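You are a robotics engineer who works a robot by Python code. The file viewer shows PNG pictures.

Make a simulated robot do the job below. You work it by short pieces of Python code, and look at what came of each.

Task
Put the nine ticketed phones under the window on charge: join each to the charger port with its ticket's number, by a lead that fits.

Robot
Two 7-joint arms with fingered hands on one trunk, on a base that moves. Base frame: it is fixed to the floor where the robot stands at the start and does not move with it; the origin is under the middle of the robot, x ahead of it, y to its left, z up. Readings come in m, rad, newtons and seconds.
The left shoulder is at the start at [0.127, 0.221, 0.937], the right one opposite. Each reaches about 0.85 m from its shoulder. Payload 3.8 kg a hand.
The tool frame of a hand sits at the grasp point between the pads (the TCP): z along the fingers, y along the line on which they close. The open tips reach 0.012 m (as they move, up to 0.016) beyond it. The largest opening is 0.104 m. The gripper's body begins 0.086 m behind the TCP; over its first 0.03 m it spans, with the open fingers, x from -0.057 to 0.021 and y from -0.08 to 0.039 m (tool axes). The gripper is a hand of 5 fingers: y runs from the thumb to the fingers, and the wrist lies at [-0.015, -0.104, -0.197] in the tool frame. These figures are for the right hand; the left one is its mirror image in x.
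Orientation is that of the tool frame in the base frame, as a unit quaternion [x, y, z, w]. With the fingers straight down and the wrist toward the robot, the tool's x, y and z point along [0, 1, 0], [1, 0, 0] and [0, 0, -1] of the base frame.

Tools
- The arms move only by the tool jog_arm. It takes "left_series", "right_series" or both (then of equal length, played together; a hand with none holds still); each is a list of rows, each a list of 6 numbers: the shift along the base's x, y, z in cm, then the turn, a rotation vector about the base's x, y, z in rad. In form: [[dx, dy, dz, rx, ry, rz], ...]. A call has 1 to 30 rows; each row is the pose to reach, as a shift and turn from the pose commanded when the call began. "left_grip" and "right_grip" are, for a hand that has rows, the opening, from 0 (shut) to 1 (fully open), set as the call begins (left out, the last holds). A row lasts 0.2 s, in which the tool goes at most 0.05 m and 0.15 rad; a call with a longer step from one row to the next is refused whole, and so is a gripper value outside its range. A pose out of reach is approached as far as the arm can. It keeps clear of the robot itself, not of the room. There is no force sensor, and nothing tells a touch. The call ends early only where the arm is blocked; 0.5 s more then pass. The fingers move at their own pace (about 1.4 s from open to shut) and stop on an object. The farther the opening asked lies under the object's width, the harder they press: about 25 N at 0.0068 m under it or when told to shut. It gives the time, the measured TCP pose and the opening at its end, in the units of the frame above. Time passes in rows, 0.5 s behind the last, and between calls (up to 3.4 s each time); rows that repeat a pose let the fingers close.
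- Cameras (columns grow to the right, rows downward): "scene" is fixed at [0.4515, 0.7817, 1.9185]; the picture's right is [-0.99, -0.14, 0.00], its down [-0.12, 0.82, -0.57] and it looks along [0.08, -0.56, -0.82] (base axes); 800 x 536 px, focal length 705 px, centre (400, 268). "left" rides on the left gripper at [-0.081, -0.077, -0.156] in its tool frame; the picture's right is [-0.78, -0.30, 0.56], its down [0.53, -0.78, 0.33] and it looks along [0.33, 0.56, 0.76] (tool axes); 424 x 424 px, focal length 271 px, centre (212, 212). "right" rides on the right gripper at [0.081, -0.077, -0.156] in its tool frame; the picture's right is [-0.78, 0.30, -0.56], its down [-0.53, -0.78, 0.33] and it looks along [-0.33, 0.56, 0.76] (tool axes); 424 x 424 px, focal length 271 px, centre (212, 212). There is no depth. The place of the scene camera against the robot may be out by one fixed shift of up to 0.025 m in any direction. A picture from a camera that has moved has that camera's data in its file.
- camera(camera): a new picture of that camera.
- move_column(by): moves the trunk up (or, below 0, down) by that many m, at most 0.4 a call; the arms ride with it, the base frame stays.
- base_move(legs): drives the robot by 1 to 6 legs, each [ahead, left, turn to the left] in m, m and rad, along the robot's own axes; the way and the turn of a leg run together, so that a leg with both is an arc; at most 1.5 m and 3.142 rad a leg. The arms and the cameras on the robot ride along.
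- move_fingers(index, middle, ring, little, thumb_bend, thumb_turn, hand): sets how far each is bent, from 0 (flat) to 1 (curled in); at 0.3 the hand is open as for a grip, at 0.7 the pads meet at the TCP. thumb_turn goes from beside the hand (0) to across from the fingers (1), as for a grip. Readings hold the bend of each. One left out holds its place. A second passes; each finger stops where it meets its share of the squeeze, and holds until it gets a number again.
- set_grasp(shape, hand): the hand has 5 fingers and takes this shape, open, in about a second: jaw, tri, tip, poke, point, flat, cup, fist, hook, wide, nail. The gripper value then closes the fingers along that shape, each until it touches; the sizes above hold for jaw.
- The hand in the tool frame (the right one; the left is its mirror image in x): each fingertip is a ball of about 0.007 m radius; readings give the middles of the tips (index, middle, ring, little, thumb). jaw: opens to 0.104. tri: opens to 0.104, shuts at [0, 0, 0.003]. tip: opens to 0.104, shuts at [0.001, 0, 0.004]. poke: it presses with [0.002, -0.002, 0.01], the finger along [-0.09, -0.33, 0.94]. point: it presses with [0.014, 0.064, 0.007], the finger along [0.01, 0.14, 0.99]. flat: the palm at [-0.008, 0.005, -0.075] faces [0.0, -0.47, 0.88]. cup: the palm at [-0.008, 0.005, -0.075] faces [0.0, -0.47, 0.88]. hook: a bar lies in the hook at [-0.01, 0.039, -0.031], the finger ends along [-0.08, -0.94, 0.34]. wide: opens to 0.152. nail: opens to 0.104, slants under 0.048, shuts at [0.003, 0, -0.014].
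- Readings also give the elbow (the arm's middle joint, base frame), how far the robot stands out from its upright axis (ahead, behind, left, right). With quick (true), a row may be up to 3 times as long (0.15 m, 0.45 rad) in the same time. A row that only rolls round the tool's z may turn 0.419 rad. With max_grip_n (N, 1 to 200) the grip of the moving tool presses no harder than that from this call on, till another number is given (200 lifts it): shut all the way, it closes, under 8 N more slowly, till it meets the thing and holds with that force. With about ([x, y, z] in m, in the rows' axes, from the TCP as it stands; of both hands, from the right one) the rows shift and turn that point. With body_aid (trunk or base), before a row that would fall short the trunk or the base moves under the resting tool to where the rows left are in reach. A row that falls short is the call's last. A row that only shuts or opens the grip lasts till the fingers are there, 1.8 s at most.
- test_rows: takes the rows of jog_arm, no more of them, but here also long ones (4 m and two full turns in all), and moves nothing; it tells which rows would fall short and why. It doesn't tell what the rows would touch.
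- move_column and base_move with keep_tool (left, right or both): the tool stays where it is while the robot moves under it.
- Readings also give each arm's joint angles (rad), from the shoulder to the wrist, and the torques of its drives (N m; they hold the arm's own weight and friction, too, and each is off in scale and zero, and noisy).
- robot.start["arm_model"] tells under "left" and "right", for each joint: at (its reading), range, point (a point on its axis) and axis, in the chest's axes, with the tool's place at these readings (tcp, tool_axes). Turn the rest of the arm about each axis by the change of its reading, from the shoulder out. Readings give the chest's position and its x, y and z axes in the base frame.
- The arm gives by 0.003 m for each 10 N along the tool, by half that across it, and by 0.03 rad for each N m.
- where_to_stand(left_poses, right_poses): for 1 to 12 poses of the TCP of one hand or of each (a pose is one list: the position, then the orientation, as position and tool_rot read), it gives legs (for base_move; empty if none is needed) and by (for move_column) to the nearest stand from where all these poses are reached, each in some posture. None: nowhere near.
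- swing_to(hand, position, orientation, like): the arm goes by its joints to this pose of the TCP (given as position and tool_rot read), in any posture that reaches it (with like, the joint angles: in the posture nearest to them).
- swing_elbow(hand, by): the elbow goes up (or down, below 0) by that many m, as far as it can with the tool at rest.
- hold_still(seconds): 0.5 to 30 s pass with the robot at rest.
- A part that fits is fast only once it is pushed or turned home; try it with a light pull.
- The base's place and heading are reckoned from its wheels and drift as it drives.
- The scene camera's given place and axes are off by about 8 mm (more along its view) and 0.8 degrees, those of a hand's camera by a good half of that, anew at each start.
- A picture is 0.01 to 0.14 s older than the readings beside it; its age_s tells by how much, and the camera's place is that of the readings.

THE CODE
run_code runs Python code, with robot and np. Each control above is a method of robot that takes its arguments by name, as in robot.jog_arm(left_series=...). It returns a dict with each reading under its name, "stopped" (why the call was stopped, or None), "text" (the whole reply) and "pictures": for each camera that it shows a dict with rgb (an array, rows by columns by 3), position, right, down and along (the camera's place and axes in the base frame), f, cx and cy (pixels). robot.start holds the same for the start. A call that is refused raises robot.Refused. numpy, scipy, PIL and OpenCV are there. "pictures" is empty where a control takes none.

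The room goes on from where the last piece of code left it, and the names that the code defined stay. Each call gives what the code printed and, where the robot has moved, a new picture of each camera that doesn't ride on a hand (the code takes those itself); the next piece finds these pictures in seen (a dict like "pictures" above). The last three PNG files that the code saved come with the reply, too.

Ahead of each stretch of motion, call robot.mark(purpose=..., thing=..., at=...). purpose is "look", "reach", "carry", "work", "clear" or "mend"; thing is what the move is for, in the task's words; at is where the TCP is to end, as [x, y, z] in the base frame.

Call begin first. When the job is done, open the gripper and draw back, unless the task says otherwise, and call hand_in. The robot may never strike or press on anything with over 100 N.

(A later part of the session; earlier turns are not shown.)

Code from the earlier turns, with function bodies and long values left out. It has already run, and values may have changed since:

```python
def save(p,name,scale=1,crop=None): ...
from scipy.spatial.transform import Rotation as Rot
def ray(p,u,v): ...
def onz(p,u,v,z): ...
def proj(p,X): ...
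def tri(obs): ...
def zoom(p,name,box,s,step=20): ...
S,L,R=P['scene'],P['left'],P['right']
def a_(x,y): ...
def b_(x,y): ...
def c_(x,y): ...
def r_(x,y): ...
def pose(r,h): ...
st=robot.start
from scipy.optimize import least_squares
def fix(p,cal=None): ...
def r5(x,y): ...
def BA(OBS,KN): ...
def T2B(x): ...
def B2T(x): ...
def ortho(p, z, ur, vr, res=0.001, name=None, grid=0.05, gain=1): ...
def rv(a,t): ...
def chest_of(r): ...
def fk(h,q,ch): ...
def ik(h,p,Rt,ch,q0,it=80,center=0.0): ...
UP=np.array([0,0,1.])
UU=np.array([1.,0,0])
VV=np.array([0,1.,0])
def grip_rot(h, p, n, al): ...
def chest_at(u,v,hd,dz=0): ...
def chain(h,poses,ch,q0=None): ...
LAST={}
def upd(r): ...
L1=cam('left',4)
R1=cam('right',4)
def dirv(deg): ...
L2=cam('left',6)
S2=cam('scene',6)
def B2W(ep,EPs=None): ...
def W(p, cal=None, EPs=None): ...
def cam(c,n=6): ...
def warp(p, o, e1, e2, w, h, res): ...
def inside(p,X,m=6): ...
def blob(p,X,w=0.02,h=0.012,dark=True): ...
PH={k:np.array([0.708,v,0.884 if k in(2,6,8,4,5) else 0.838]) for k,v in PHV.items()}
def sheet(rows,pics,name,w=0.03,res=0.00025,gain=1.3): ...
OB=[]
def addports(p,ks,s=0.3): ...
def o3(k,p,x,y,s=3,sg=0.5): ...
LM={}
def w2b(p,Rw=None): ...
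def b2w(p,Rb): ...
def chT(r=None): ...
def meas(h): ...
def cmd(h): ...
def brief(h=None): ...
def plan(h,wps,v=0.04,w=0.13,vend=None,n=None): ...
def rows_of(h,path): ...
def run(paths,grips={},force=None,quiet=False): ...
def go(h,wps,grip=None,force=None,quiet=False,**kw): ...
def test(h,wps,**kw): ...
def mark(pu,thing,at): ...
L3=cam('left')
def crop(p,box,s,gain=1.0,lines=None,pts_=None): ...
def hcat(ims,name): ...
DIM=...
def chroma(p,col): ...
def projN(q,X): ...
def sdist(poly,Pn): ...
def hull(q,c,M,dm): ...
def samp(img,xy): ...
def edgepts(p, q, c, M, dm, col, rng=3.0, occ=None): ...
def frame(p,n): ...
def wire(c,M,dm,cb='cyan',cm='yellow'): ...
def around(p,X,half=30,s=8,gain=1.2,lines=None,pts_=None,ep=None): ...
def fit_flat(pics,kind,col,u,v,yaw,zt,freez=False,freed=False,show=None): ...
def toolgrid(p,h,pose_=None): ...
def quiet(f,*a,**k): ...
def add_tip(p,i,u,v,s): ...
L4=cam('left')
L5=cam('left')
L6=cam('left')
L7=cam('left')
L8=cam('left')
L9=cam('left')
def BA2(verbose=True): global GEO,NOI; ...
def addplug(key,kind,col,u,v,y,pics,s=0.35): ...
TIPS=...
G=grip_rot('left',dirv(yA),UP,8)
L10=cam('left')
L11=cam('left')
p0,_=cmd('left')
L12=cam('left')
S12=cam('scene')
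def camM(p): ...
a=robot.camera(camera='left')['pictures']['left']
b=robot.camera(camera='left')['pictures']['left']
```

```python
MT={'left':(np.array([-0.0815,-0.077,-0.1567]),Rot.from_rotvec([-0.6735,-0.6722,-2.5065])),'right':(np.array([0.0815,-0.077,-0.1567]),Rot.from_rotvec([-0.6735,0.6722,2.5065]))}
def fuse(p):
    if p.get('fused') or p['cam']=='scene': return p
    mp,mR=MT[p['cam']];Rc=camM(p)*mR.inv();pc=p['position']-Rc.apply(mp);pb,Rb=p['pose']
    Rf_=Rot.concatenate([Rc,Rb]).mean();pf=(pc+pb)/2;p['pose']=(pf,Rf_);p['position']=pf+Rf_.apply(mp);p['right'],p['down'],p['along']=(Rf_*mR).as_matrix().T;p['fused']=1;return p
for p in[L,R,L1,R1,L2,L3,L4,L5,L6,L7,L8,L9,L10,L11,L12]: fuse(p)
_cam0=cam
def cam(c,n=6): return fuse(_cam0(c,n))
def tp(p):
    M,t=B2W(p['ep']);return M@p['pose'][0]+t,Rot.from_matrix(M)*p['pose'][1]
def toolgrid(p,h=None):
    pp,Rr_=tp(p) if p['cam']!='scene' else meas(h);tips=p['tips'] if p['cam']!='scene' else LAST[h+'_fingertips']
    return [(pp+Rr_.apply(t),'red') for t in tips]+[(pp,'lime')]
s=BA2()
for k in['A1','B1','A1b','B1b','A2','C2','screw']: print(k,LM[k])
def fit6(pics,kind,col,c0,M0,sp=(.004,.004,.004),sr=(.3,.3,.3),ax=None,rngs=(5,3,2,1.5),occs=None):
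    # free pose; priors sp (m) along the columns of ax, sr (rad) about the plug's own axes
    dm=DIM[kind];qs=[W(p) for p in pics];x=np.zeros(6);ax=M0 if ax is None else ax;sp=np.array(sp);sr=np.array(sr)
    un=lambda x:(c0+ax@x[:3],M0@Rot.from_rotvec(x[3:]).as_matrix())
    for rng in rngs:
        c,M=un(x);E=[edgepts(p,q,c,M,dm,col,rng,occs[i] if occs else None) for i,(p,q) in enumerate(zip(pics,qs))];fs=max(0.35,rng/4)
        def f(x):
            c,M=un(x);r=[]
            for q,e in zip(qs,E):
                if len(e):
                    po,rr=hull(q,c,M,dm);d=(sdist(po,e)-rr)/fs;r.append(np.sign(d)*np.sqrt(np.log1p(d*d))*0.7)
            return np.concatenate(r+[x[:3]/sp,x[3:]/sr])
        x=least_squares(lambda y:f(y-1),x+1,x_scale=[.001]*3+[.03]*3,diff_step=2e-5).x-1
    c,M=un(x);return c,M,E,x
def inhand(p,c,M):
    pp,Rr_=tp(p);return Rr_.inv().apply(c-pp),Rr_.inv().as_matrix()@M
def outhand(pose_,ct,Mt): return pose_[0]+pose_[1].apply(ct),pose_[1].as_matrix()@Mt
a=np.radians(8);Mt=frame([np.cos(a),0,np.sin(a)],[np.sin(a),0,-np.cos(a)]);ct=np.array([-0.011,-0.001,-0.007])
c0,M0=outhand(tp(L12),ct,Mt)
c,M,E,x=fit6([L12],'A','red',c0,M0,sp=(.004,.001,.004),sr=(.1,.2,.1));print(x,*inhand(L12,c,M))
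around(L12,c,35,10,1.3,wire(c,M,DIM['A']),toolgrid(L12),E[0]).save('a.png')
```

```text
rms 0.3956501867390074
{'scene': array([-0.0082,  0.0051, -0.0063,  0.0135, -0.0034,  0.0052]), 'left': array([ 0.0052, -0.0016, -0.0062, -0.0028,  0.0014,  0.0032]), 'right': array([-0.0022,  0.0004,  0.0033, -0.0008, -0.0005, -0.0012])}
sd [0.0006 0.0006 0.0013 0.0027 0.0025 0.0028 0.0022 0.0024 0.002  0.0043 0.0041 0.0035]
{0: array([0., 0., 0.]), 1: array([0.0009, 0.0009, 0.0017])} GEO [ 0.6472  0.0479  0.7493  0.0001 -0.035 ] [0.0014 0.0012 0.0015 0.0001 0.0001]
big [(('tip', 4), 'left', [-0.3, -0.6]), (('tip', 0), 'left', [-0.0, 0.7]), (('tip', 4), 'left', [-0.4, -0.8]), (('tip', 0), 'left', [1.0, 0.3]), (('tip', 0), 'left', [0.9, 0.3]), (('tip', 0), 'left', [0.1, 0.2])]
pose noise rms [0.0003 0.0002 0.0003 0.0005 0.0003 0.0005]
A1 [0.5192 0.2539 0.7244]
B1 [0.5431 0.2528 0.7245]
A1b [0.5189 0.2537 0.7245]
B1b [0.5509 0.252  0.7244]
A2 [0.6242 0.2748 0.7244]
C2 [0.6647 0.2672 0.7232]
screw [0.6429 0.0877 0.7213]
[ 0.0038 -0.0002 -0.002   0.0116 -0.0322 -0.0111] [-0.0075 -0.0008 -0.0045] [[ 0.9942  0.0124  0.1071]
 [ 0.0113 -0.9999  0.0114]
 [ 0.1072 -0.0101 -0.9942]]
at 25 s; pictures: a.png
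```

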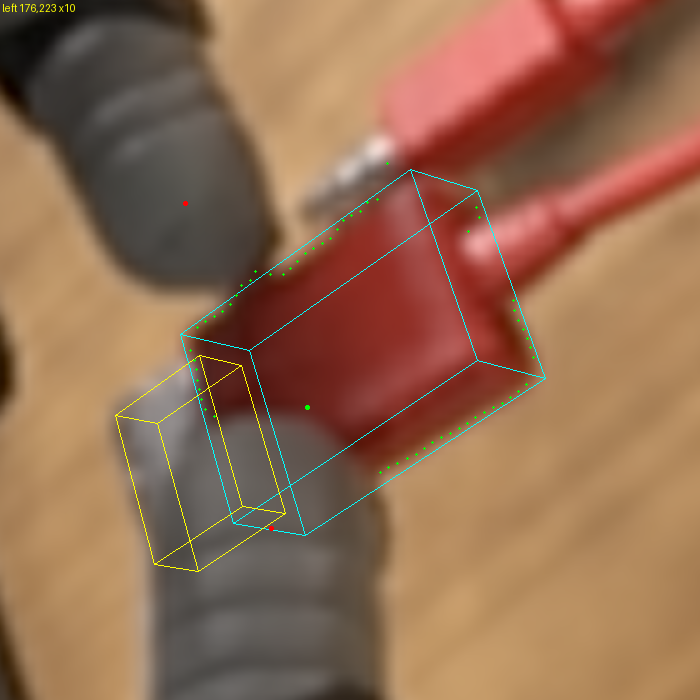

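```python
ZT=0.7207
HELD={'left':inhand(L12,c,M)}
TIPC={'left':np.array([0,0,0.0032]),'right':np.array([0,0,0.0032])}
def tool_for(h,c,M):
    ct,Mt=HELD[h];Rw=Rot.from_matrix(M@Mt.T);return c-Rw.apply(ct),Rw
def plugM(yaw,roll,pitch,sgn=1):
    # tip down, top face to +v*sgn, then tilted
    return Rot.from_euler('xyz',[roll,pitch,yaw],degrees=True).as_matrix()@frame(-UP,sgn*VV)
def track(h,pa,ch,q0):
    q=np.array(q0,float);mg=9;j6=9;em=0
    for p,Rw in pa:
        q,e,m,pts=ik(h,p,Rw,ch,q,14,0.3);mg=min(mg,m);j6=min(j6,abs(q[5]));em=max(em,e)
    return q,round(em,4),round(mg,2),round(j6,2),pts[3]
ch=chT()
for yaw,roll,pitch in[(0,0,0),(0,15,0),(0,25,0),(15,15,0),(25,15,0),(15,25,0),(0,20,-20),(0,20,20)]:
    M=plugM(yaw,roll,pitch);c=np.array([0.55,0.08,0.86])
    a=track('left',plan('left',[tool_for('left',c,M)]),ch,LAST['left_joint angles'])
    Rr_=grip_rot('right',M[:,0],-M[:,2],30);b=track('right',plan('right',[(c,Rr_)]),ch,LAST['right_joint angles'])
    print(yaw,roll,pitch,M[:,0],'\n  L',*a,'\n  R',*b)
```

```text
0 0 0 [ 0.  0. -1.] 
  L [ 1.192   1.3311 -0.9711  2.2187 -0.8629  0.0831 -2.5908] 0.0 0.15 0.08 [0.2051 0.4982 0.8817] 
  R [ 1.7309  0.7743 -1.2768  2.1681 -2.3434  0.7745 -1.1733] 0.0 0.08 0.77 [ 0.3466 -0.4066  0.8855]
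0 15 0 [ 0.      0.2588 -0.9659] 
  L [ 1.698   1.3707 -1.3491  2.2531 -1.6708  0.2794 -1.7828] 0.0 0.15 0.28 [0.213  0.5008 0.918 ] 
  R [ 1.445   0.7939 -1.1355  2.18   -2.5634  0.5604 -1.0435] 0.0 0.08 0.56 [ 0.321  -0.4119  0.8305]
0 25 0 [ 0.      0.4226 -0.9063] 
  L [ 1.7667  1.3393 -1.3159  2.2629 -1.7565  0.4941 -1.7334] 0.0 0.15 0.49 [0.2226 0.4979 0.9228] 
  R [ 1.1966  0.7384 -0.98    2.1616 -2.6775  0.4343 -1.0301] 0.0 0.09 0.43 [ 0.2976 -0.4008  0.7819]
15 15 0 [-0.067   0.25   -0.9659] 
  L [ 1.5997  1.3772 -1.2676  2.4279 -2.6193  0.515  -0.7937] 0.0 0.09 0.51 [0.2093 0.5015 0.9129] 
  R [ 1.5745  0.8077 -1.223   1.9967 -1.6655  0.3598 -1.887 ] 0.0 0.08 0.36 [ 0.3304 -0.4144  0.8555]
25 15 0 [-0.1094  0.2346 -0.9659] 
  L [ 1.5838  1.3213 -1.2652  2.513  -2.8273  0.7946 -0.5656] 0.0 0.0 0.74 [0.2232 0.4963 0.9054] 
  R [ 1.4636  0.7063 -1.0548  1.8444 -1.2344  0.5724 -2.4128] 0.0 0.08 0.57 [ 0.337  -0.3925  0.8284]
15 25 0 [-0.1094  0.4082 -0.9063] 
  L [ 1.7372  1.3335 -1.2896  2.4232 -2.3508  0.7012 -1.0551] 0.0 0.09 0.7 [0.2237 0.4974 0.9204] 
  R [ 1.4273  0.7901 -1.1535  1.9751 -1.4338  0.2406 -2.1196] 0.0 0.08 0.24 [ 0.3195 -0.4109  0.8262]
0 20 -20 [ 0.3214  0.342  -0.883 ] 
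  L [ 1.3547  1.3734 -1.0788  2.3031 -2.5815  0.1512 -1.2789] 0.0 0.14 0.15 [0.2033 0.5016 0.8987] 
  R [ 1.017   0.6539 -0.8471  2.143  -2.7714  0.3273 -1.4282] 0.0 0.07 0.33 [ 0.2769 -0.3823  0.7445]
0 20 20 [-0.3214  0.342  -0.883 ] 
  L [ 1.7748  1.2745 -1.2666  2.1484 -1.3989  0.6982 -1.7471] 0.0 0.16 0.7 [0.24   0.4912 0.9211] 
  R [ 1.6076  0.8163 -1.239   2.1416 -2.246   0.5822 -0.8861] 0.0 0.07 0.58 [ 0.3313 -0.4162  0.8626]
at 25 s; pictures: none, as the robot has not moved
```

```python
r=upd(robot.set_grasp(shape='tip',hand='right'))
MH=plugM(0,20,20);cH=np.array([0.55,0.08,0.86])
pG,RG=tool_for('left',cH,MH)
RR=grip_rot('right',MH[:,0],-MH[:,2],30)
pR=cH-RR.apply([0,0,0.10])
def slerp(A,B,s): return Rot.from_rotvec((B*A.inv()).as_rotvec()*s)*A
p0,R0=cmd('left')
pa=plan('left',[((0.53,0.21,0.825),slerp(R0,RG,0.35)),(pG,RG)],v=0.03,w=0.1)
pb=plan('right',[(pR,RR)],n=len(pa))
mark('carry','first red lead, charger plug to the right hand',pG)
r=run({'left':pa,'right':pb},{'right':0.27})
L13=cam('left');R13=cam('right');S13=cam('scene')
hcat([crop(L13,(60,100,360,400),2,1.3),crop(R13,(60,100,360,400),2,1.3)],'a.png');crop(S13,(310,230,520,500),4,1.2).save('s.png')
```

```text
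left at [0.5475 0.0784 0.8494] off mm [-0.2 -0.9 -2.1] mrad [3. 2. 2.] gap 0.0 idx [-0.0054  0.0043 -0.0141] thb [-0.0029 -0.0071 -0.0155] q [ 1.96  1.28 -1.48  2.15 -1.37  0.64 -1.75] tq [10.24  0.1   8.96 -0.71  0.   -0.88 -0.09]
right at [ 0.5547 -0.0178  0.8779] off mm [-1.2  0.7  1.6] mrad [-3. -5.  4.] gap 0.0277 idx [0.0008 0.0207 0.0041] thb [ 0.0002 -0.0219  0.0032] q [ 1.54  1.13 -1.1   2.19 -1.73  0.49 -1.35] tq [ 9.5   1.12  7.77  2.61 -0.02 -0.84 -0.02]
at 30 s; pictures: scene, a.png, s.png
```

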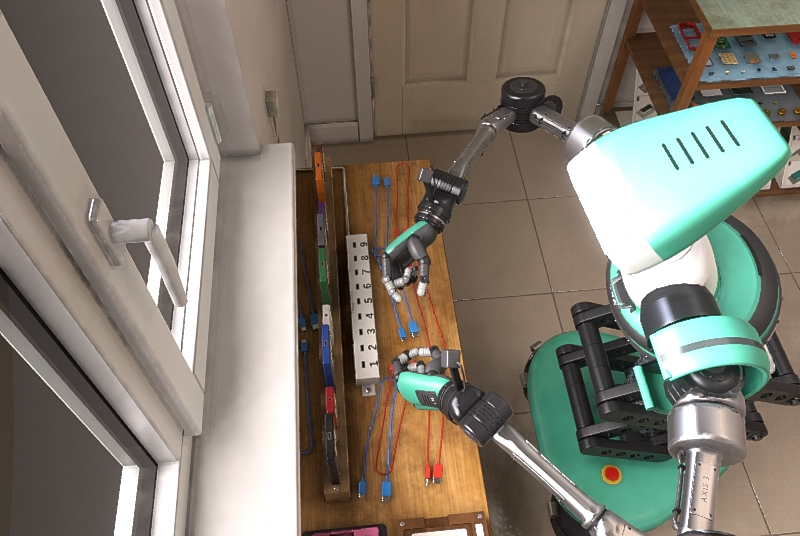

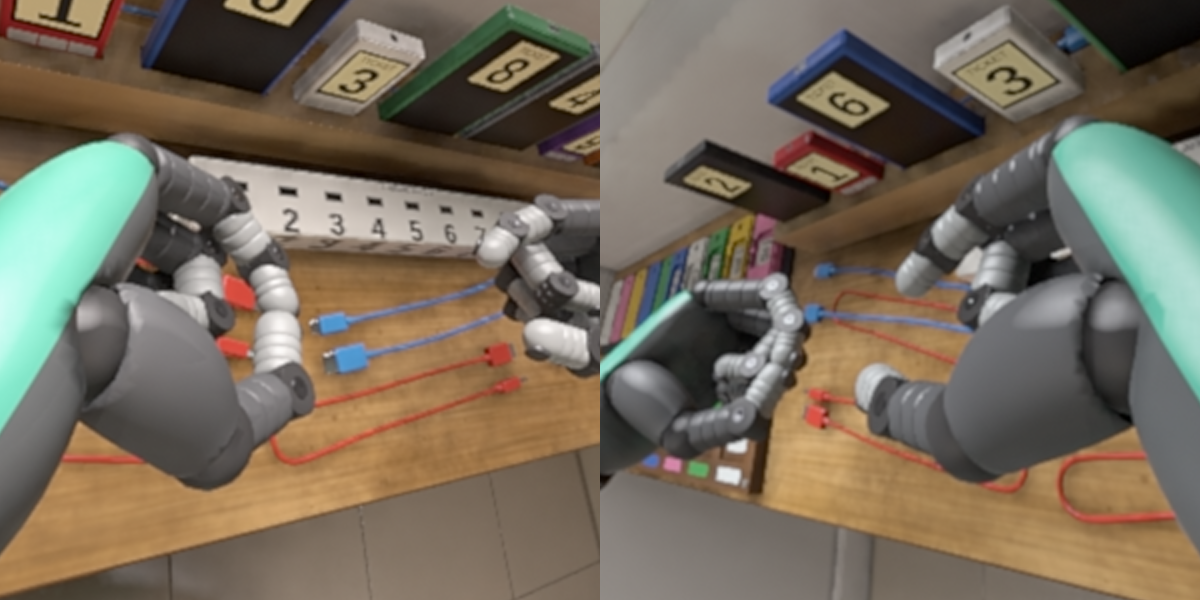

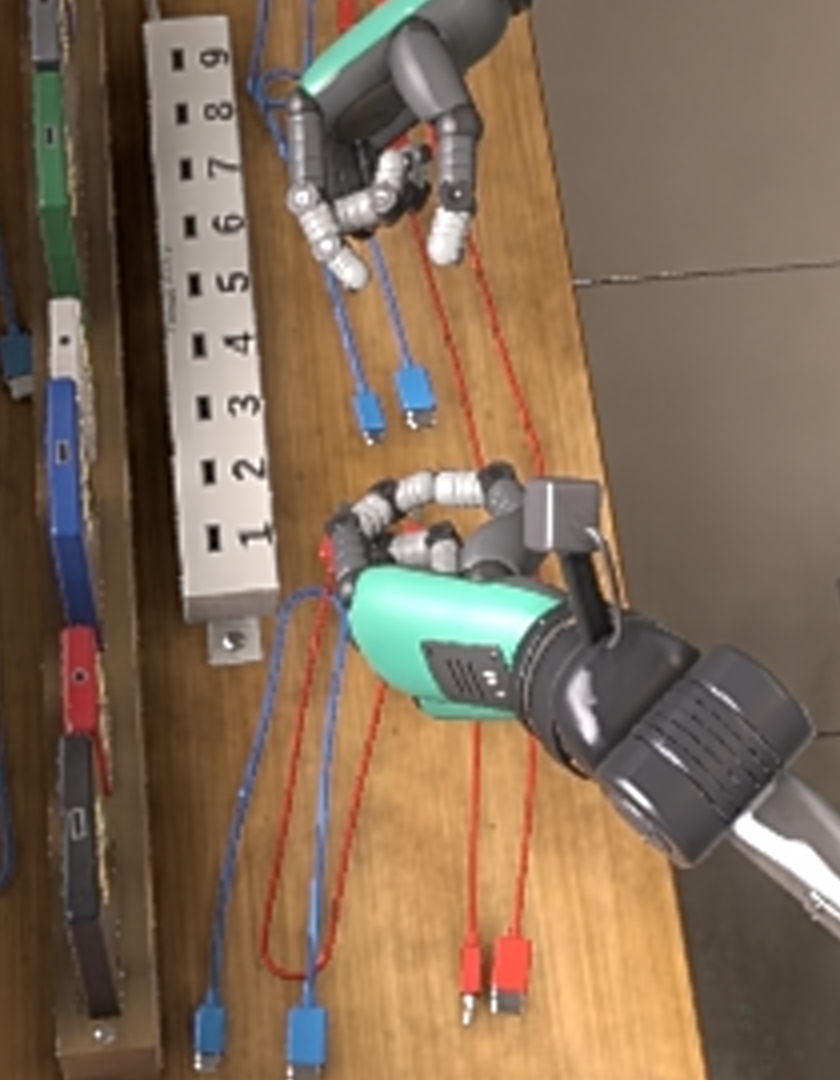

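```python
pl_,Rl_=meas('left')
def gridlines(pp,Rr_,x=-0.003):
    out=[]
    for z in(0,-0.01,-0.02,-0.03): out.append((pp+Rr_.apply([x,-0.06,z]),pp+Rr_.apply([x,0.05,z]),'cyan' if z==0 else 'blue'))
    for y in(-0.04,-0.02,0,0.02,0.04): out.append((pp+Rr_.apply([x,y,0.003]),pp+Rr_.apply([x,y,0]),'cyan'))
    return out
tg=[(pl_+Rl_.apply(t),'red') for t in LAST['left_fingertips']]
hcat([crop(R13,(90,225,180,335),8,1.5,gridlines(pl_,Rl_),tg),crop(L13,(140,190,230,320),7,1.3,gridlines(*tp(L13)),toolgrid(L13))],'a.png')
crop(S13,(385,335,445,385),14,1.2,gridlines(pl_,Rl_),tg).save('s.png')
```

```text
at 30 s; pictures: a.png, s.png
```

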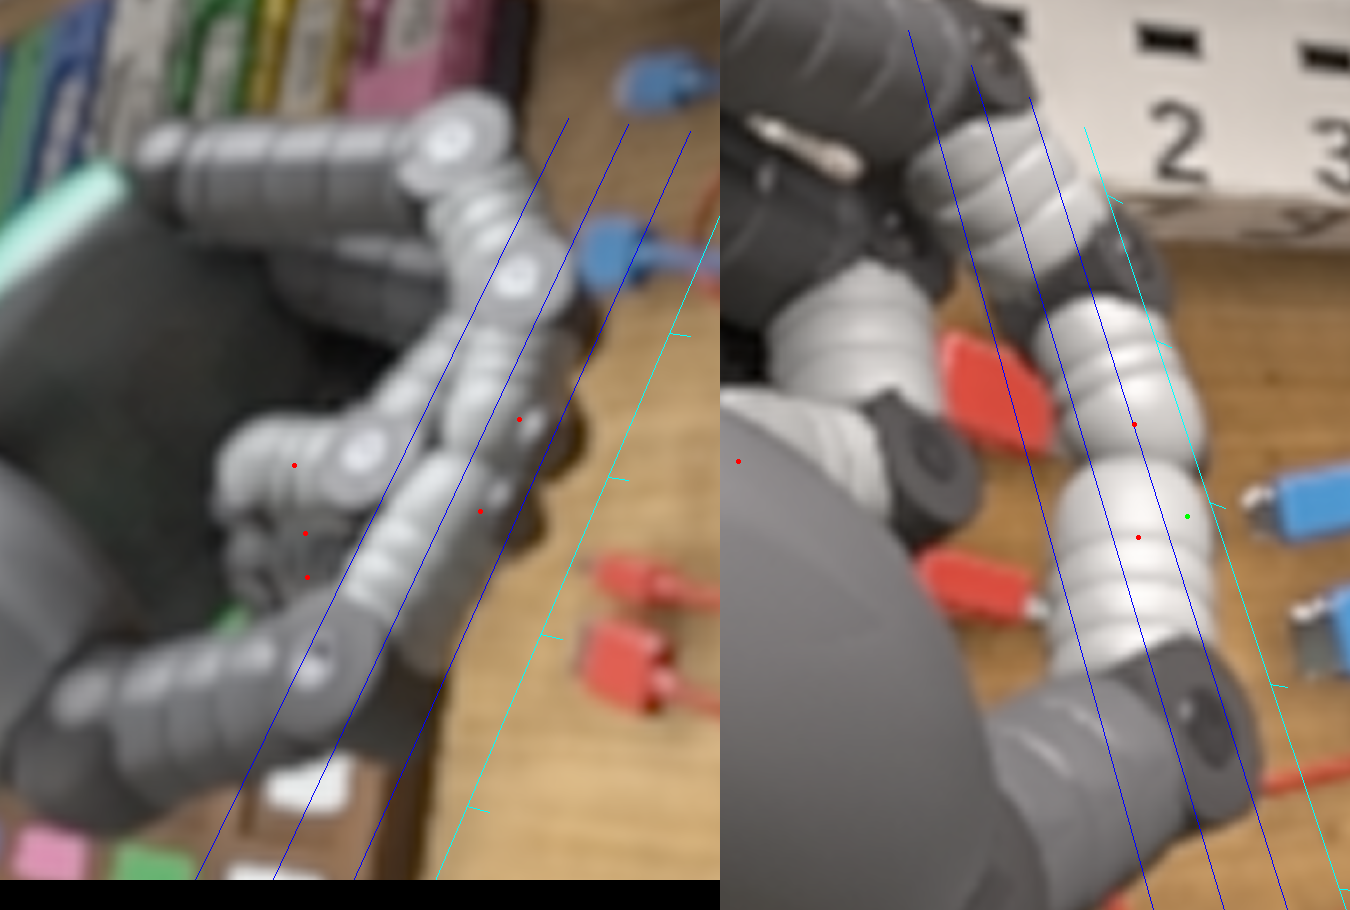

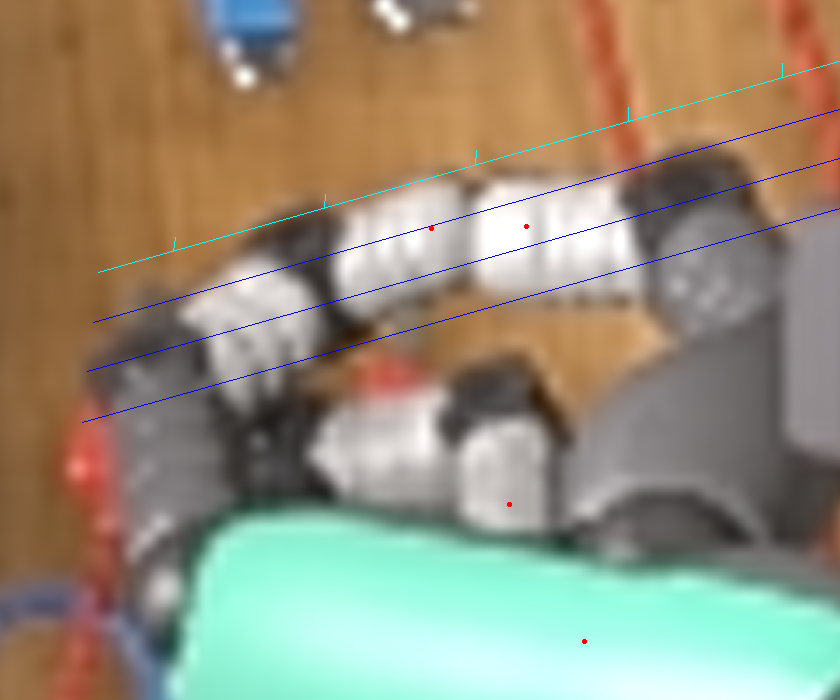

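```python
addports(L13,[2,3,4,5,6])
sheet(list(PH.items()),[L13,R13],'b.png')
hcat([crop(R13,(175,200,255,330),7,1.3,None,toolgrid(R13)),crop(L13,(280,185,380,305),7,1.3,None,[(X,c) for X,c in toolgrid(S13,'right')])],'a.png')
cA,yA,i1=fit_flat([S13],'A','red',0.523,0.26,5,ZT);cB,yB,i2=fit_flat([S13],'B','red',0.551,0.253,8,ZT)
hcat(i1+fit_flat([R13],'A','red',0.523,0.26,5,ZT)[2]+fit_flat([R13],'B','red',0.551,0.253,5,ZT)[2],'c.png')
```

```text
Traceback (most recent call last):
  File "code37", line 5, in <module>
    cA,yA,i1=fit_flat([S13],'A','red',0.523,0.26,5,ZT);cB,yB,i2=fit_flat([S13],'B','red',0.551,0.253,8,ZT)
             ~~~~~~~~^^^^^^^^^^^^^^^^^^^^^^^^^^^^^^^^^
  File "code18", line 66, in fit_flat
    s=least_squares(f,x[free],x_scale=np.array([.001,.001,.05,.001,.001,.001,.001])[free],loss='cauchy',f_scale=max(0.3,rng/4),diff_step=1e-4);x[free]=s.x
  File "code18", line 65, in f
    return np.concatenate(r)
           ~~~~~~~~~~~~~~^^^
ValueError: need at least one array to concatenate
at 30 s; pictures: b.png, a.png
```

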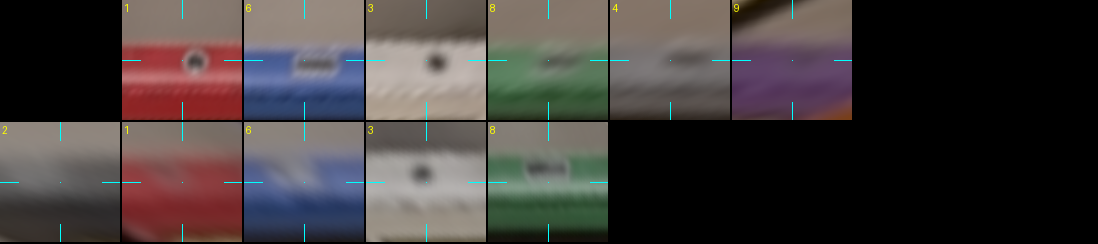

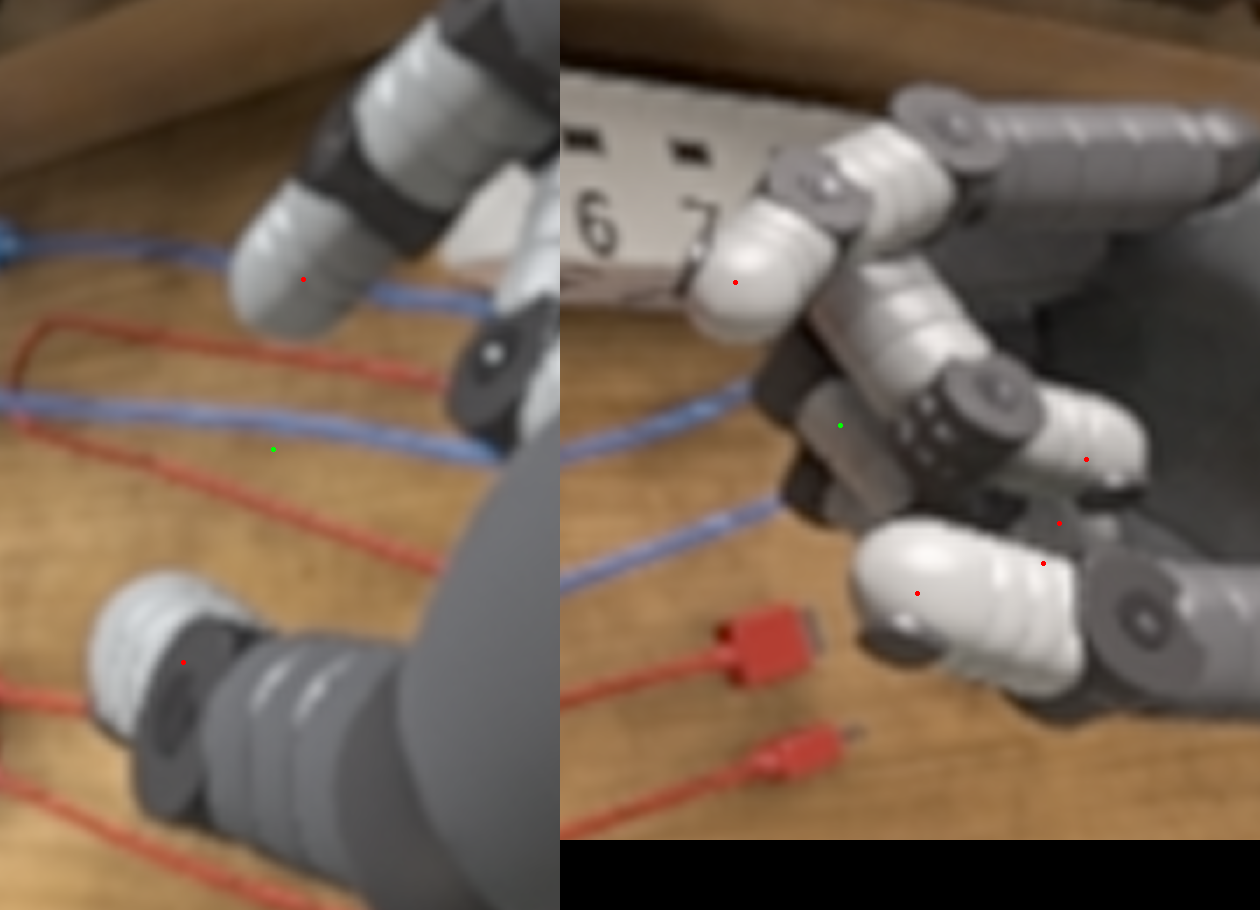

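```python
def addsheet(rows,pics,clicks,key='ph',s=0.4):
    for x,y in clicks:
        i,j=int(x//122),int(y//122);k,X0=rows[i];X=X0-VV*(x-i*122-60)*0.00025-UU*(y-j*122-60)*0.00025;uv=proj(W(pics[j]),X);OB.append(((key,k),pics[j],uv[0],uv[1],s))
addsheet(list(PH.items()),[L13,R13],[(195,62),(316,64),(437,62),(559,63),(686,59),(422,174),(546,169)])
def cross(p,other):
    # the other hand's tips as seen by p
    q=dict(p);q['pose']=other['pose'];q['tips']=other['tips'];return q
def px(box,s,x,y): return box[0]+x/s-.5,box[1]+y/s-.5
TIPS+=[(R13,0,*px((175,200),7,293,277),1.0),(R13,4,*px((175,200),7,168,655),1.5),
(cross(L13,R13),0,*px((280,185),7,186,283),1.3),(cross(L13,R13),4,*px((280,185),7,355,578),1.3),
(cross(R13,L13),0,*px((90,225),8,497,412),1.5),(cross(R13,L13),4,*px((90,225),8,455,500),1.5)]
for key,kind,col,u,v,y,pics in[('A2','A','blue',.6242,.2748,5,[R13]),('C2','C','blue',.6647,.2672,7,[R13]),('AM','A','blue',.545,-.035,-8,[S,L,L13]),('CM','C','blue',.569,-.025,-8,[S,L,L13]),('ArM','A','red',.541,-.185,172,[S2,R1,L13]),('BM','B','red',.517,-.188,172,[S2,R1,L13])]:
    for p in pics:
        try: addplug(key,kind,col,u,v,y,[p],0.5)
        except Exception as ex: print(key,p['cam'],ex)
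OB[:]=[o for o in OB if o[0] not in('blueA','blueC')]
s=BA2()
for k in['A1','A2','C2','AM','CM','ArM','BM']: print(k,LM[k])
for k in PH: print(k,PH[k])
ortho(dict(fix(S13)),0.7245,(0.48,0.60),(0.20,0.32),0.0002,'a.png',0.01)
```

```text
rms 0.42011937495731344
{'scene': array([-0.0082,  0.0051, -0.0071,  0.0141, -0.0032,  0.0047]), 'left': array([ 0.0052, -0.0018, -0.0078, -0.0028,  0.0007,  0.0029]), 'right': array([-0.0006,  0.0013,  0.0034,  0.0006, -0.0013, -0.0019])}
sd [0.0005 0.0005 0.0007 0.0021 0.0021 0.0019 0.0008 0.0008 0.001  0.0027 0.0027 0.0023]
{0: array([0., 0., 0.]), 1: array([0.0009, 0.0025, 0.0008])} GEO [ 0.6469  0.0476  0.75    0.0001 -0.035 ] [0.0013 0.0011 0.0009 0.0001 0.0001]
big [(('tip', 4), 'left', [-0.1, -0.9]), (('tip', 0), 'left', [0.4, 0.9]), (('tip', 4), 'left', [-0.1, -1.1]), (('tip', 0), 'left', [1.3, 0.4]), (('tip', 0), 'left', [1.1, 0.4]), (('tip', 0), 'left', [0.4, 0.2]), (('tip', 0), 'right', [-0.5, -0.5]), (('tip', 4), 'right', [-0.2, 0.1]), (('tip', 0), 'left', [-2.6, 0.1]), (('tip', 4), 'left', [-1.2, 2.1]), (('tip', 0), 'right', [0.8, 0.7]), (('tip', 4), 'right', [1.0, 1.2])]
pose noise rms [0.0003 0.0002 0.0003 0.0005 0.0005 0.0005]
A1 [0.5187 0.2537 0.7254]
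A2 [0.6237 0.2747 0.7255]
C2 [0.6643 0.2671 0.7242]
AM [ 0.5441 -0.0365  0.7282]
CM [ 0.5673 -0.0263  0.7259]
ArM [ 0.5385 -0.1831  0.7237]
BM [ 0.515  -0.1875  0.7246]
2 [0.7053 0.236  0.8845]
1 [0.7051 0.1539 0.8406]
6 [0.7055 0.0719 0.8845]
3 [ 0.7059 -0.0101  0.8403]
8 [ 0.7057 -0.0922  0.8844]
4 [ 0.706  -0.1739  0.8841]
9 [ 0.7059 -0.2555  0.8408]
5 [ 0.7061 -0.3378  0.8849]
7 [ 0.708  -0.4189  0.838 ]
at 30 s; pictures: a.png
```

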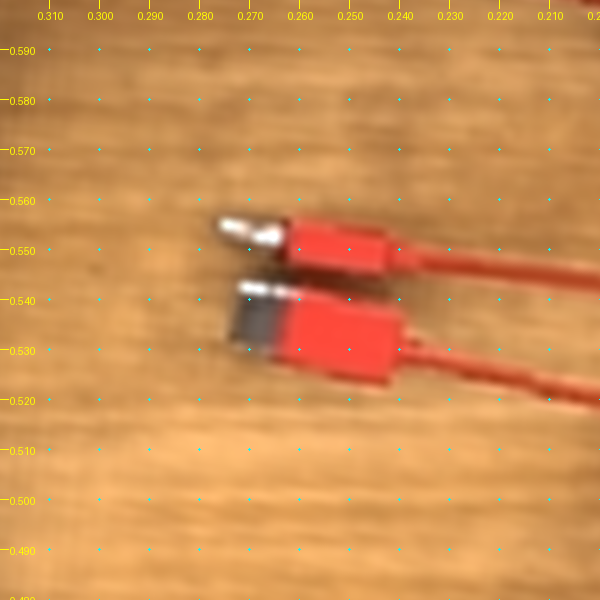

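```python
ZT=0.7215
cA=np.array([0.532,0.252,ZT+0.00375]);yA=10
G=grip_rot('left',dirv(yA),UP,5)
NAILC={'left':np.array([-0.003,-0.001,-0.0145]),'right':np.array([0.003,-0.001,-0.0145])}
pin=cA+dirv(yA)*(0.0115+0.006);pin[2]=ZT+0.009+0.014
t=pin-G.apply(NAILC['left']);p0,R0=cmd('left')
mark('mend','first red lead, charger plug',t-[0,0,0.014])
r=go('left',[((0.537,0.22,0.81),slerp(R0,G,0.75)),(t,G)],grip=0.2,vend=0.012)
L14=cam('left')
cA,yA,i1=fit_flat([L14],'A','red',cA[0],cA[1],10,ZT);cB,yB,i2=fit_flat([L14],'B','red',0.55,0.252,8,ZT)
crop(L14,(160,200,280,320),7,1.3,wire(cA,frame(dirv(yA),UP),DIM['A'])+wire(cB,frame(dirv(yB),UP),DIM['B']),toolgrid(L14)).save('a.png')
```

```text
left at [0.5381 0.2722 0.7278] off mm [ 1.3 -1.1 -2.5] mrad [ 2.  1. -1.] gap 0.0203 idx [-0.0018  0.0169 -0.0146] thb [-0.0031 -0.0176 -0.0148] q [ 1.91  1.46 -1.53  2.28 -2.09  1.1  -2.39] tq [ 8.19 -0.04  8.26 -0.24 -0.72 -0.36  0.05]
A red c [0.533  0.2514 0.7253] yaw 12.1 zt 0.7215 dims [0.023  0.015  0.0075] n [58] med 0.21
B red c [0.5509 0.2528 0.7255] yaw 6.0 zt 0.7215 dims [0.02  0.008 0.008] n [37] med 0.13
at 33 s; pictures: scene, a.png
```

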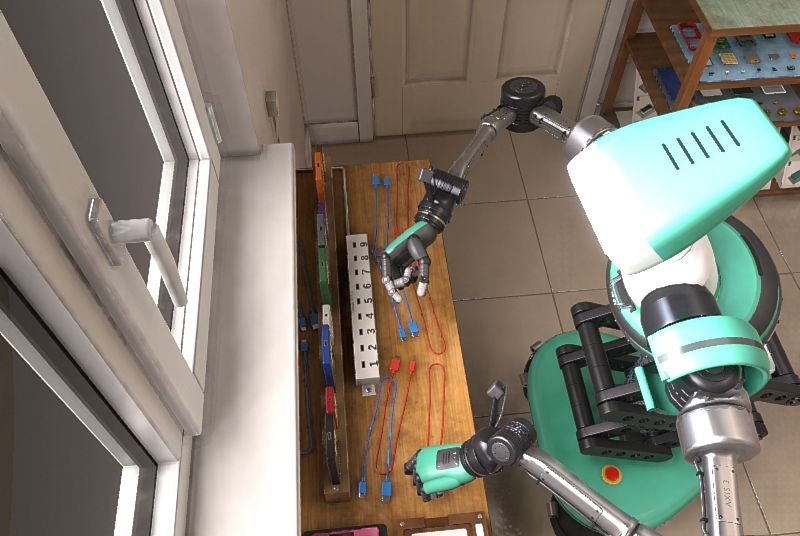

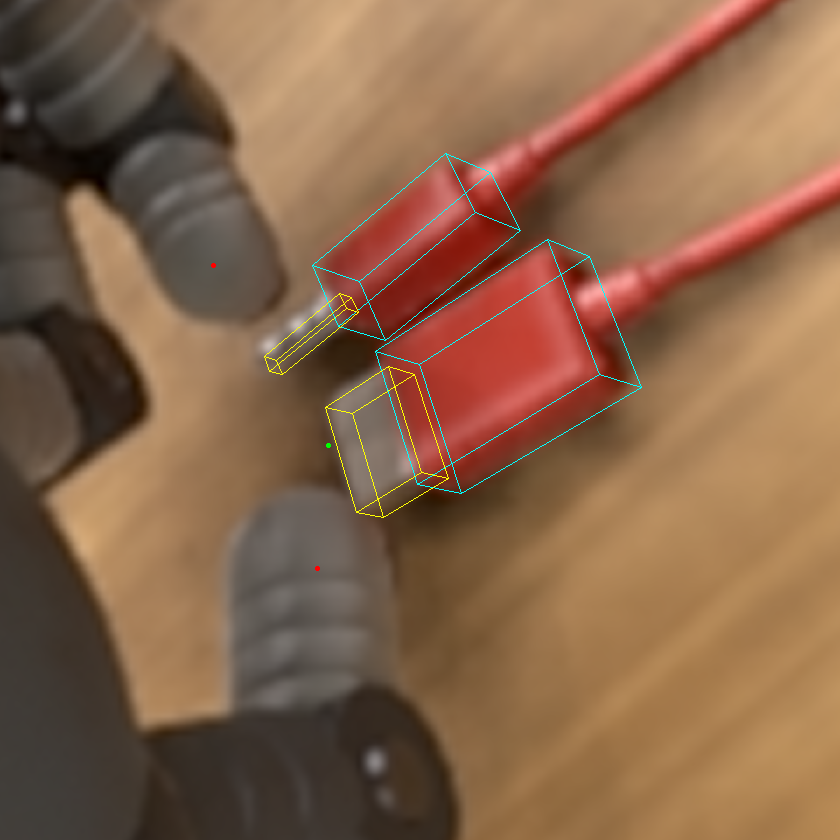

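```python
def side(y): return np.cross(dirv(y),UP)
G=grip_rot('left',dirv(yA),UP,5)
pin=cA+dirv(yA)*0.0175-0.0025*side(yA);pin[2]=ZT+0.009
des=pin-G.apply(NAILC['left']);pm,_=tp(L14);pc,_=cmd('left');t=pc+des-pm;t[2]=des[2]-0.001;print(des,t)
r=go('left',[((t[0],t[1],t[2]+0.007),G),(t,G)],v=0.006)
L15=cam('left');print(tp(L15)[0])
r=run({'left':[(t,G)]*5},{'left':0.0},force=5)
L16=cam('left');print(tp(L16)[0])
hcat([crop(p,(160,210,260,310),7,1.3,None,toolgrid(p)) for p in(L15,L16)],'a.png')
```

```text
[0.5361 0.273  0.7163] [0.5338 0.2746 0.7153]
left at [0.5348 0.274  0.7185] off mm [ 1.  -0.7  3.2] mrad [ 2. -4.  1.] gap 0.0207 idx [-0.0034  0.0167 -0.0149] thb [-0.0031 -0.0176 -0.0148] q [ 1.89  1.48 -1.54  2.28 -2.1   1.05 -2.43] tq [ 5.45  0.5   5.71  0.35  0.   -0.29 -0.09]
[0.5346 0.274  0.7188]
left at [0.5344 0.2747 0.7151] off mm [ 0.6  0.1 -0.2] mrad [ 2.  0. -2.] gap 0.007 idx [-0.0036  0.0097 -0.014 ] thb [-0.0023 -0.012  -0.0148] q [ 1.88  1.48 -1.54  2.29 -2.11  1.05 -2.43] tq [ 6.7   0.27  6.73  0.16 -0.43 -0.39  0.05]
[0.5337 0.2747 0.7155]
at 36 s; pictures: scene, a.png
```

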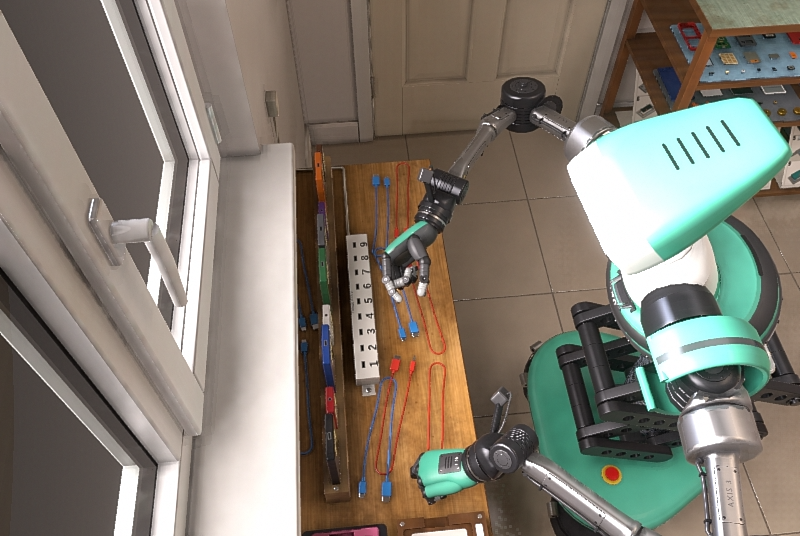

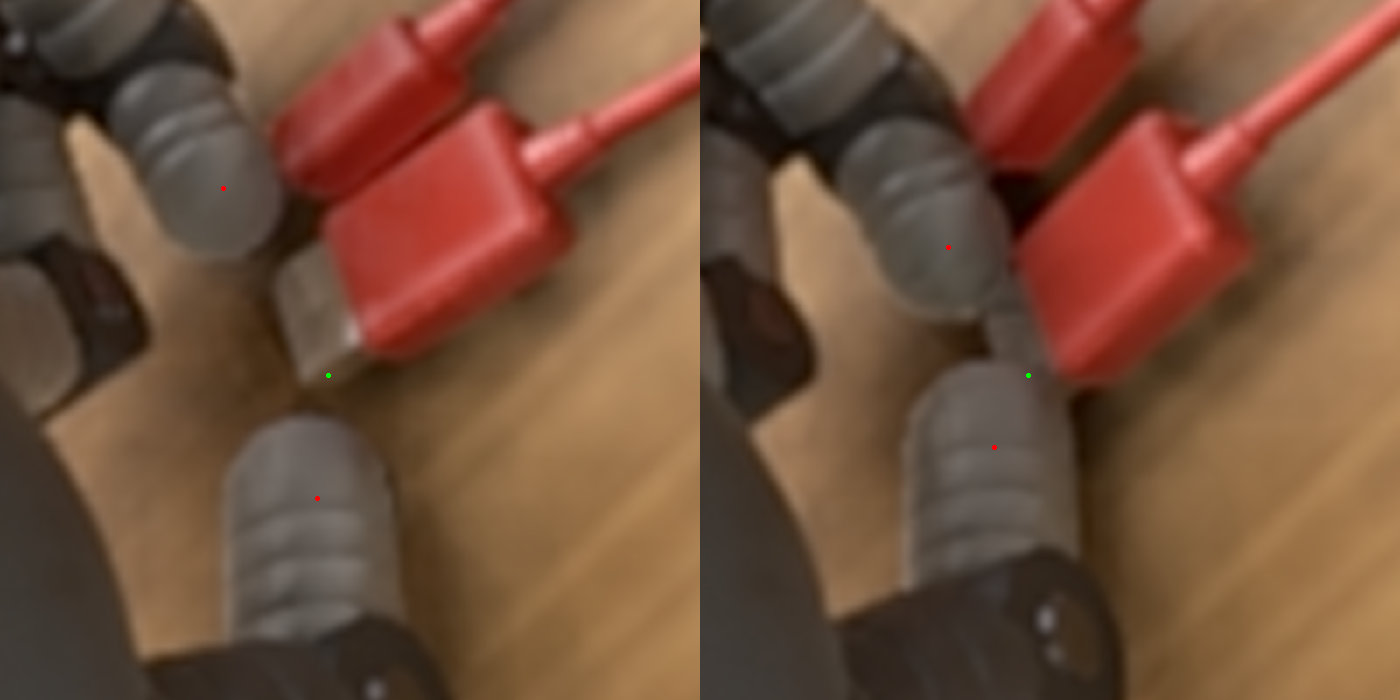

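```python
mark('work','first red lead, charger plug drawn aside',t+[-0.027,0.012,0])
G2=grip_rot('left',dirv(6),UP,5)
r=go('left',[(t+[-0.027,0.012,0.0005],G2)],v=0.01)
L17=cam('left');print(tp(L17)[0])
crop(L17,(160,170,300,310),6,1.3,None,toolgrid(L17)).save('a.png')
```

```text
left at [0.5071 0.2874 0.7175] off mm [0.3 0.8 1.7] mrad [-4. -1.  0.] gap 0.0068 idx [-0.0021  0.01   -0.014 ] thb [-0.0022 -0.0121 -0.0146] q [ 1.87  1.57 -1.53  2.39 -2.16  1.1  -2.31] tq [ 6.31  1.1   7.59 -0.45 -0.53 -0.33 -0.1 ]
[0.5078 0.2861 0.7177]
at 38 s; pictures: scene, a.png
```

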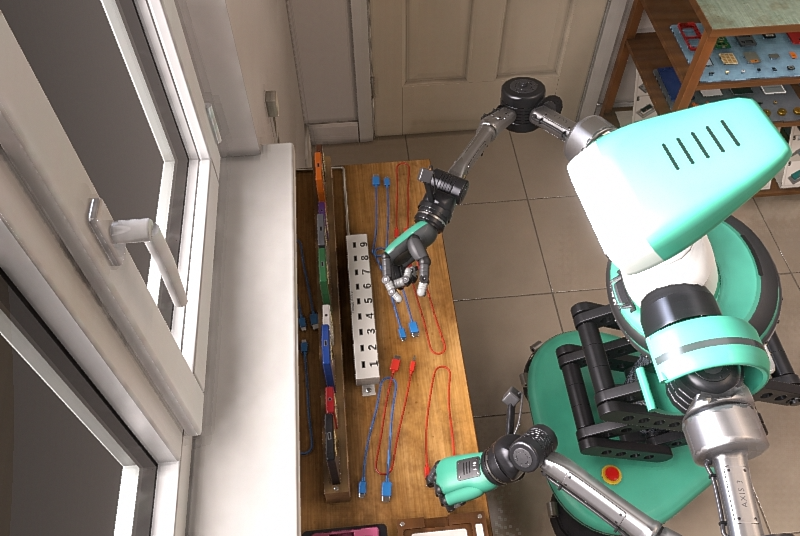

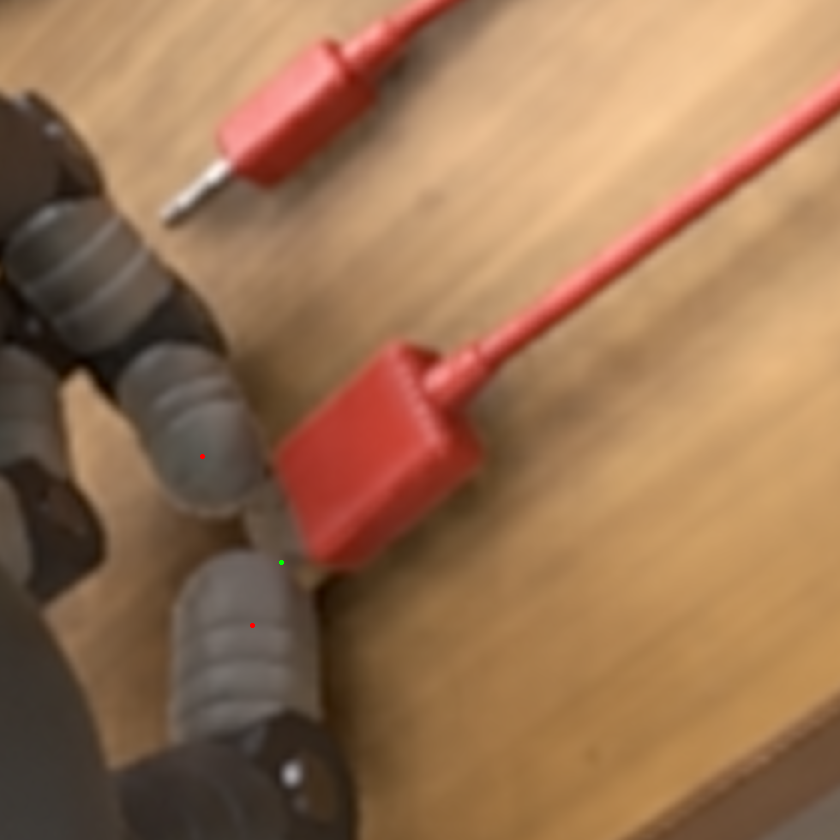

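```python
ZT=0.722
cA,yA,i1=fit_flat([L17],'A','red',0.508,0.265,-5,ZT)
mark('reach','first red lead, charger plug',cA)
G=grip_rot('left',dirv(yA),UP,5)
pin=cA+dirv(yA)*0.006;pin[2]=ZT+0.009
des=pin-G.apply(NAILC['left']);pm,_=tp(L17);pc,Rc=cmd('left');t=pc+des-pm;t[2]=0.7155;print(des,t)
r=run({'left':[(pc+[0,0,0.002],Rc),(pc+[0,0,0.003],Rc),((pc+t)/2+[0,0,0.003],slerp(Rc,G,.5)),(t+[0,0,0.002],G),(t,G)]},{'left':0.25})
L18=cam('left');print(tp(L18)[0])
cA,yA,i2=fit_flat([L18],'A','red',cA[0],cA[1],yA,ZT);print(inhand(L18,cA,frame(dirv(yA),UP)))
hcat(i1+[crop(L18,(160,210,260,310),7,1.3,wire(cA,frame(dirv(yA),UP),DIM['A']),toolgrid(L18))],'a.png')
```

```text
A red c [0.5053 0.2641 0.7258] yaw -0.8 zt 0.7220 dims [0.023  0.015  0.0075] n [91] med 0.40
[0.5062 0.2744 0.7168] [0.5052 0.2749 0.7155]
left at [0.5054 0.2744 0.7146] off mm [ 0.2 -0.5 -0.9] mrad [-3. -0. -2.] gap 0.026 idx [-0.0023  0.0198 -0.0142] thb [-0.0019 -0.0208 -0.0157] q [ 1.86  1.51 -1.53  2.41 -2.24  1.21 -2.12] tq [ 7.04  0.92  7.59 -0.43 -0.89 -0.31  0.03]
[0.506  0.2733 0.714 ]
A red c [0.5032 0.2605 0.7258] yaw 5.6 zt 0.7220 dims [0.023  0.015  0.0075] n [81] med 0.31
(array([-0.0117, -0.0029, -0.0128]), array([[ 0.9905,  0.1088,  0.0838],
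       [ 0.1092, -0.994 ,  0.0001],
       [ 0.0833,  0.0091, -0.9965]]))
at 39 s; pictures: scene, a.png
```

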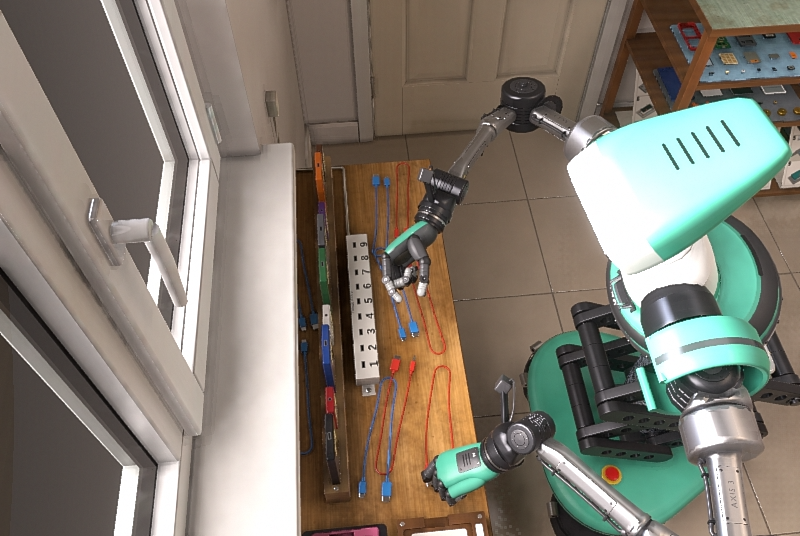

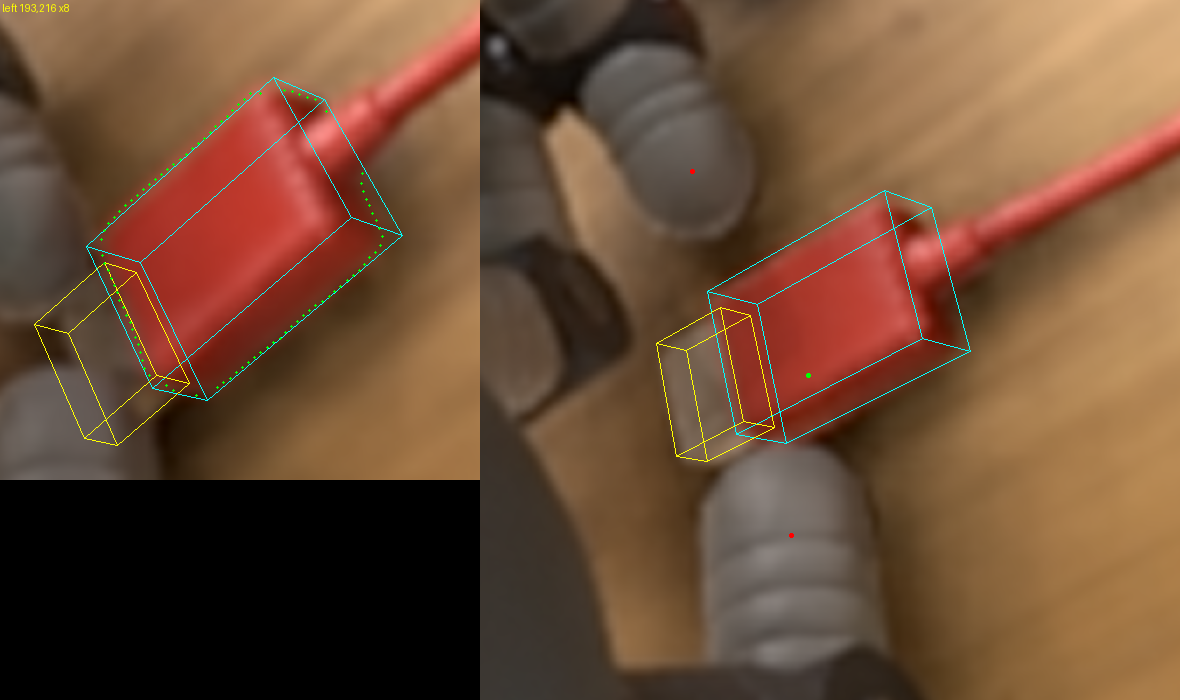

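```python
pc,Rc=cmd('left');G=grip_rot('left',dirv(4),UP,5)
t=pc+[-0.0005,-0.002,-0.003]
r=run({'left':[(t+[0,0,0.002],G),(t,G)]})
r=run({'left':[(t,G)]*5},{'left':0.0},force=5)
L19=cam('left');print(tp(L19)[0])
crop(L19,(160,210,260,310),7,1.3,None,toolgrid(L19)).save('a.png')
```

```text
left at [0.5056 0.2712 0.7132] off mm [ 0.9 -1.7  0.7] mrad [-2. -1.  1.] gap 0.0262 idx [-0.0023  0.0198 -0.0142] thb [-0.0019 -0.0208 -0.0157] q [ 1.85  1.53 -1.53  2.41 -2.22  1.15 -2.21] tq [ 5.52  0.54  6.18  0.16 -0.33 -0.17  0.02]
left at [0.5056 0.2708 0.7132] off mm [ 0.9 -2.1  0.7] mrad [-6. -4.  2.] gap 0.0135 idx [-0.0029  0.0129 -0.0138] thb [-0.0032 -0.0138 -0.0151] q [ 1.85  1.53 -1.53  2.41 -2.22  1.14 -2.21] tq [ 5.88  0.6   6.3   0.2  -0.31  0.15 -0.06]
[0.5056 0.2712 0.713 ]
at 41 s; pictures: scene, a.png
```

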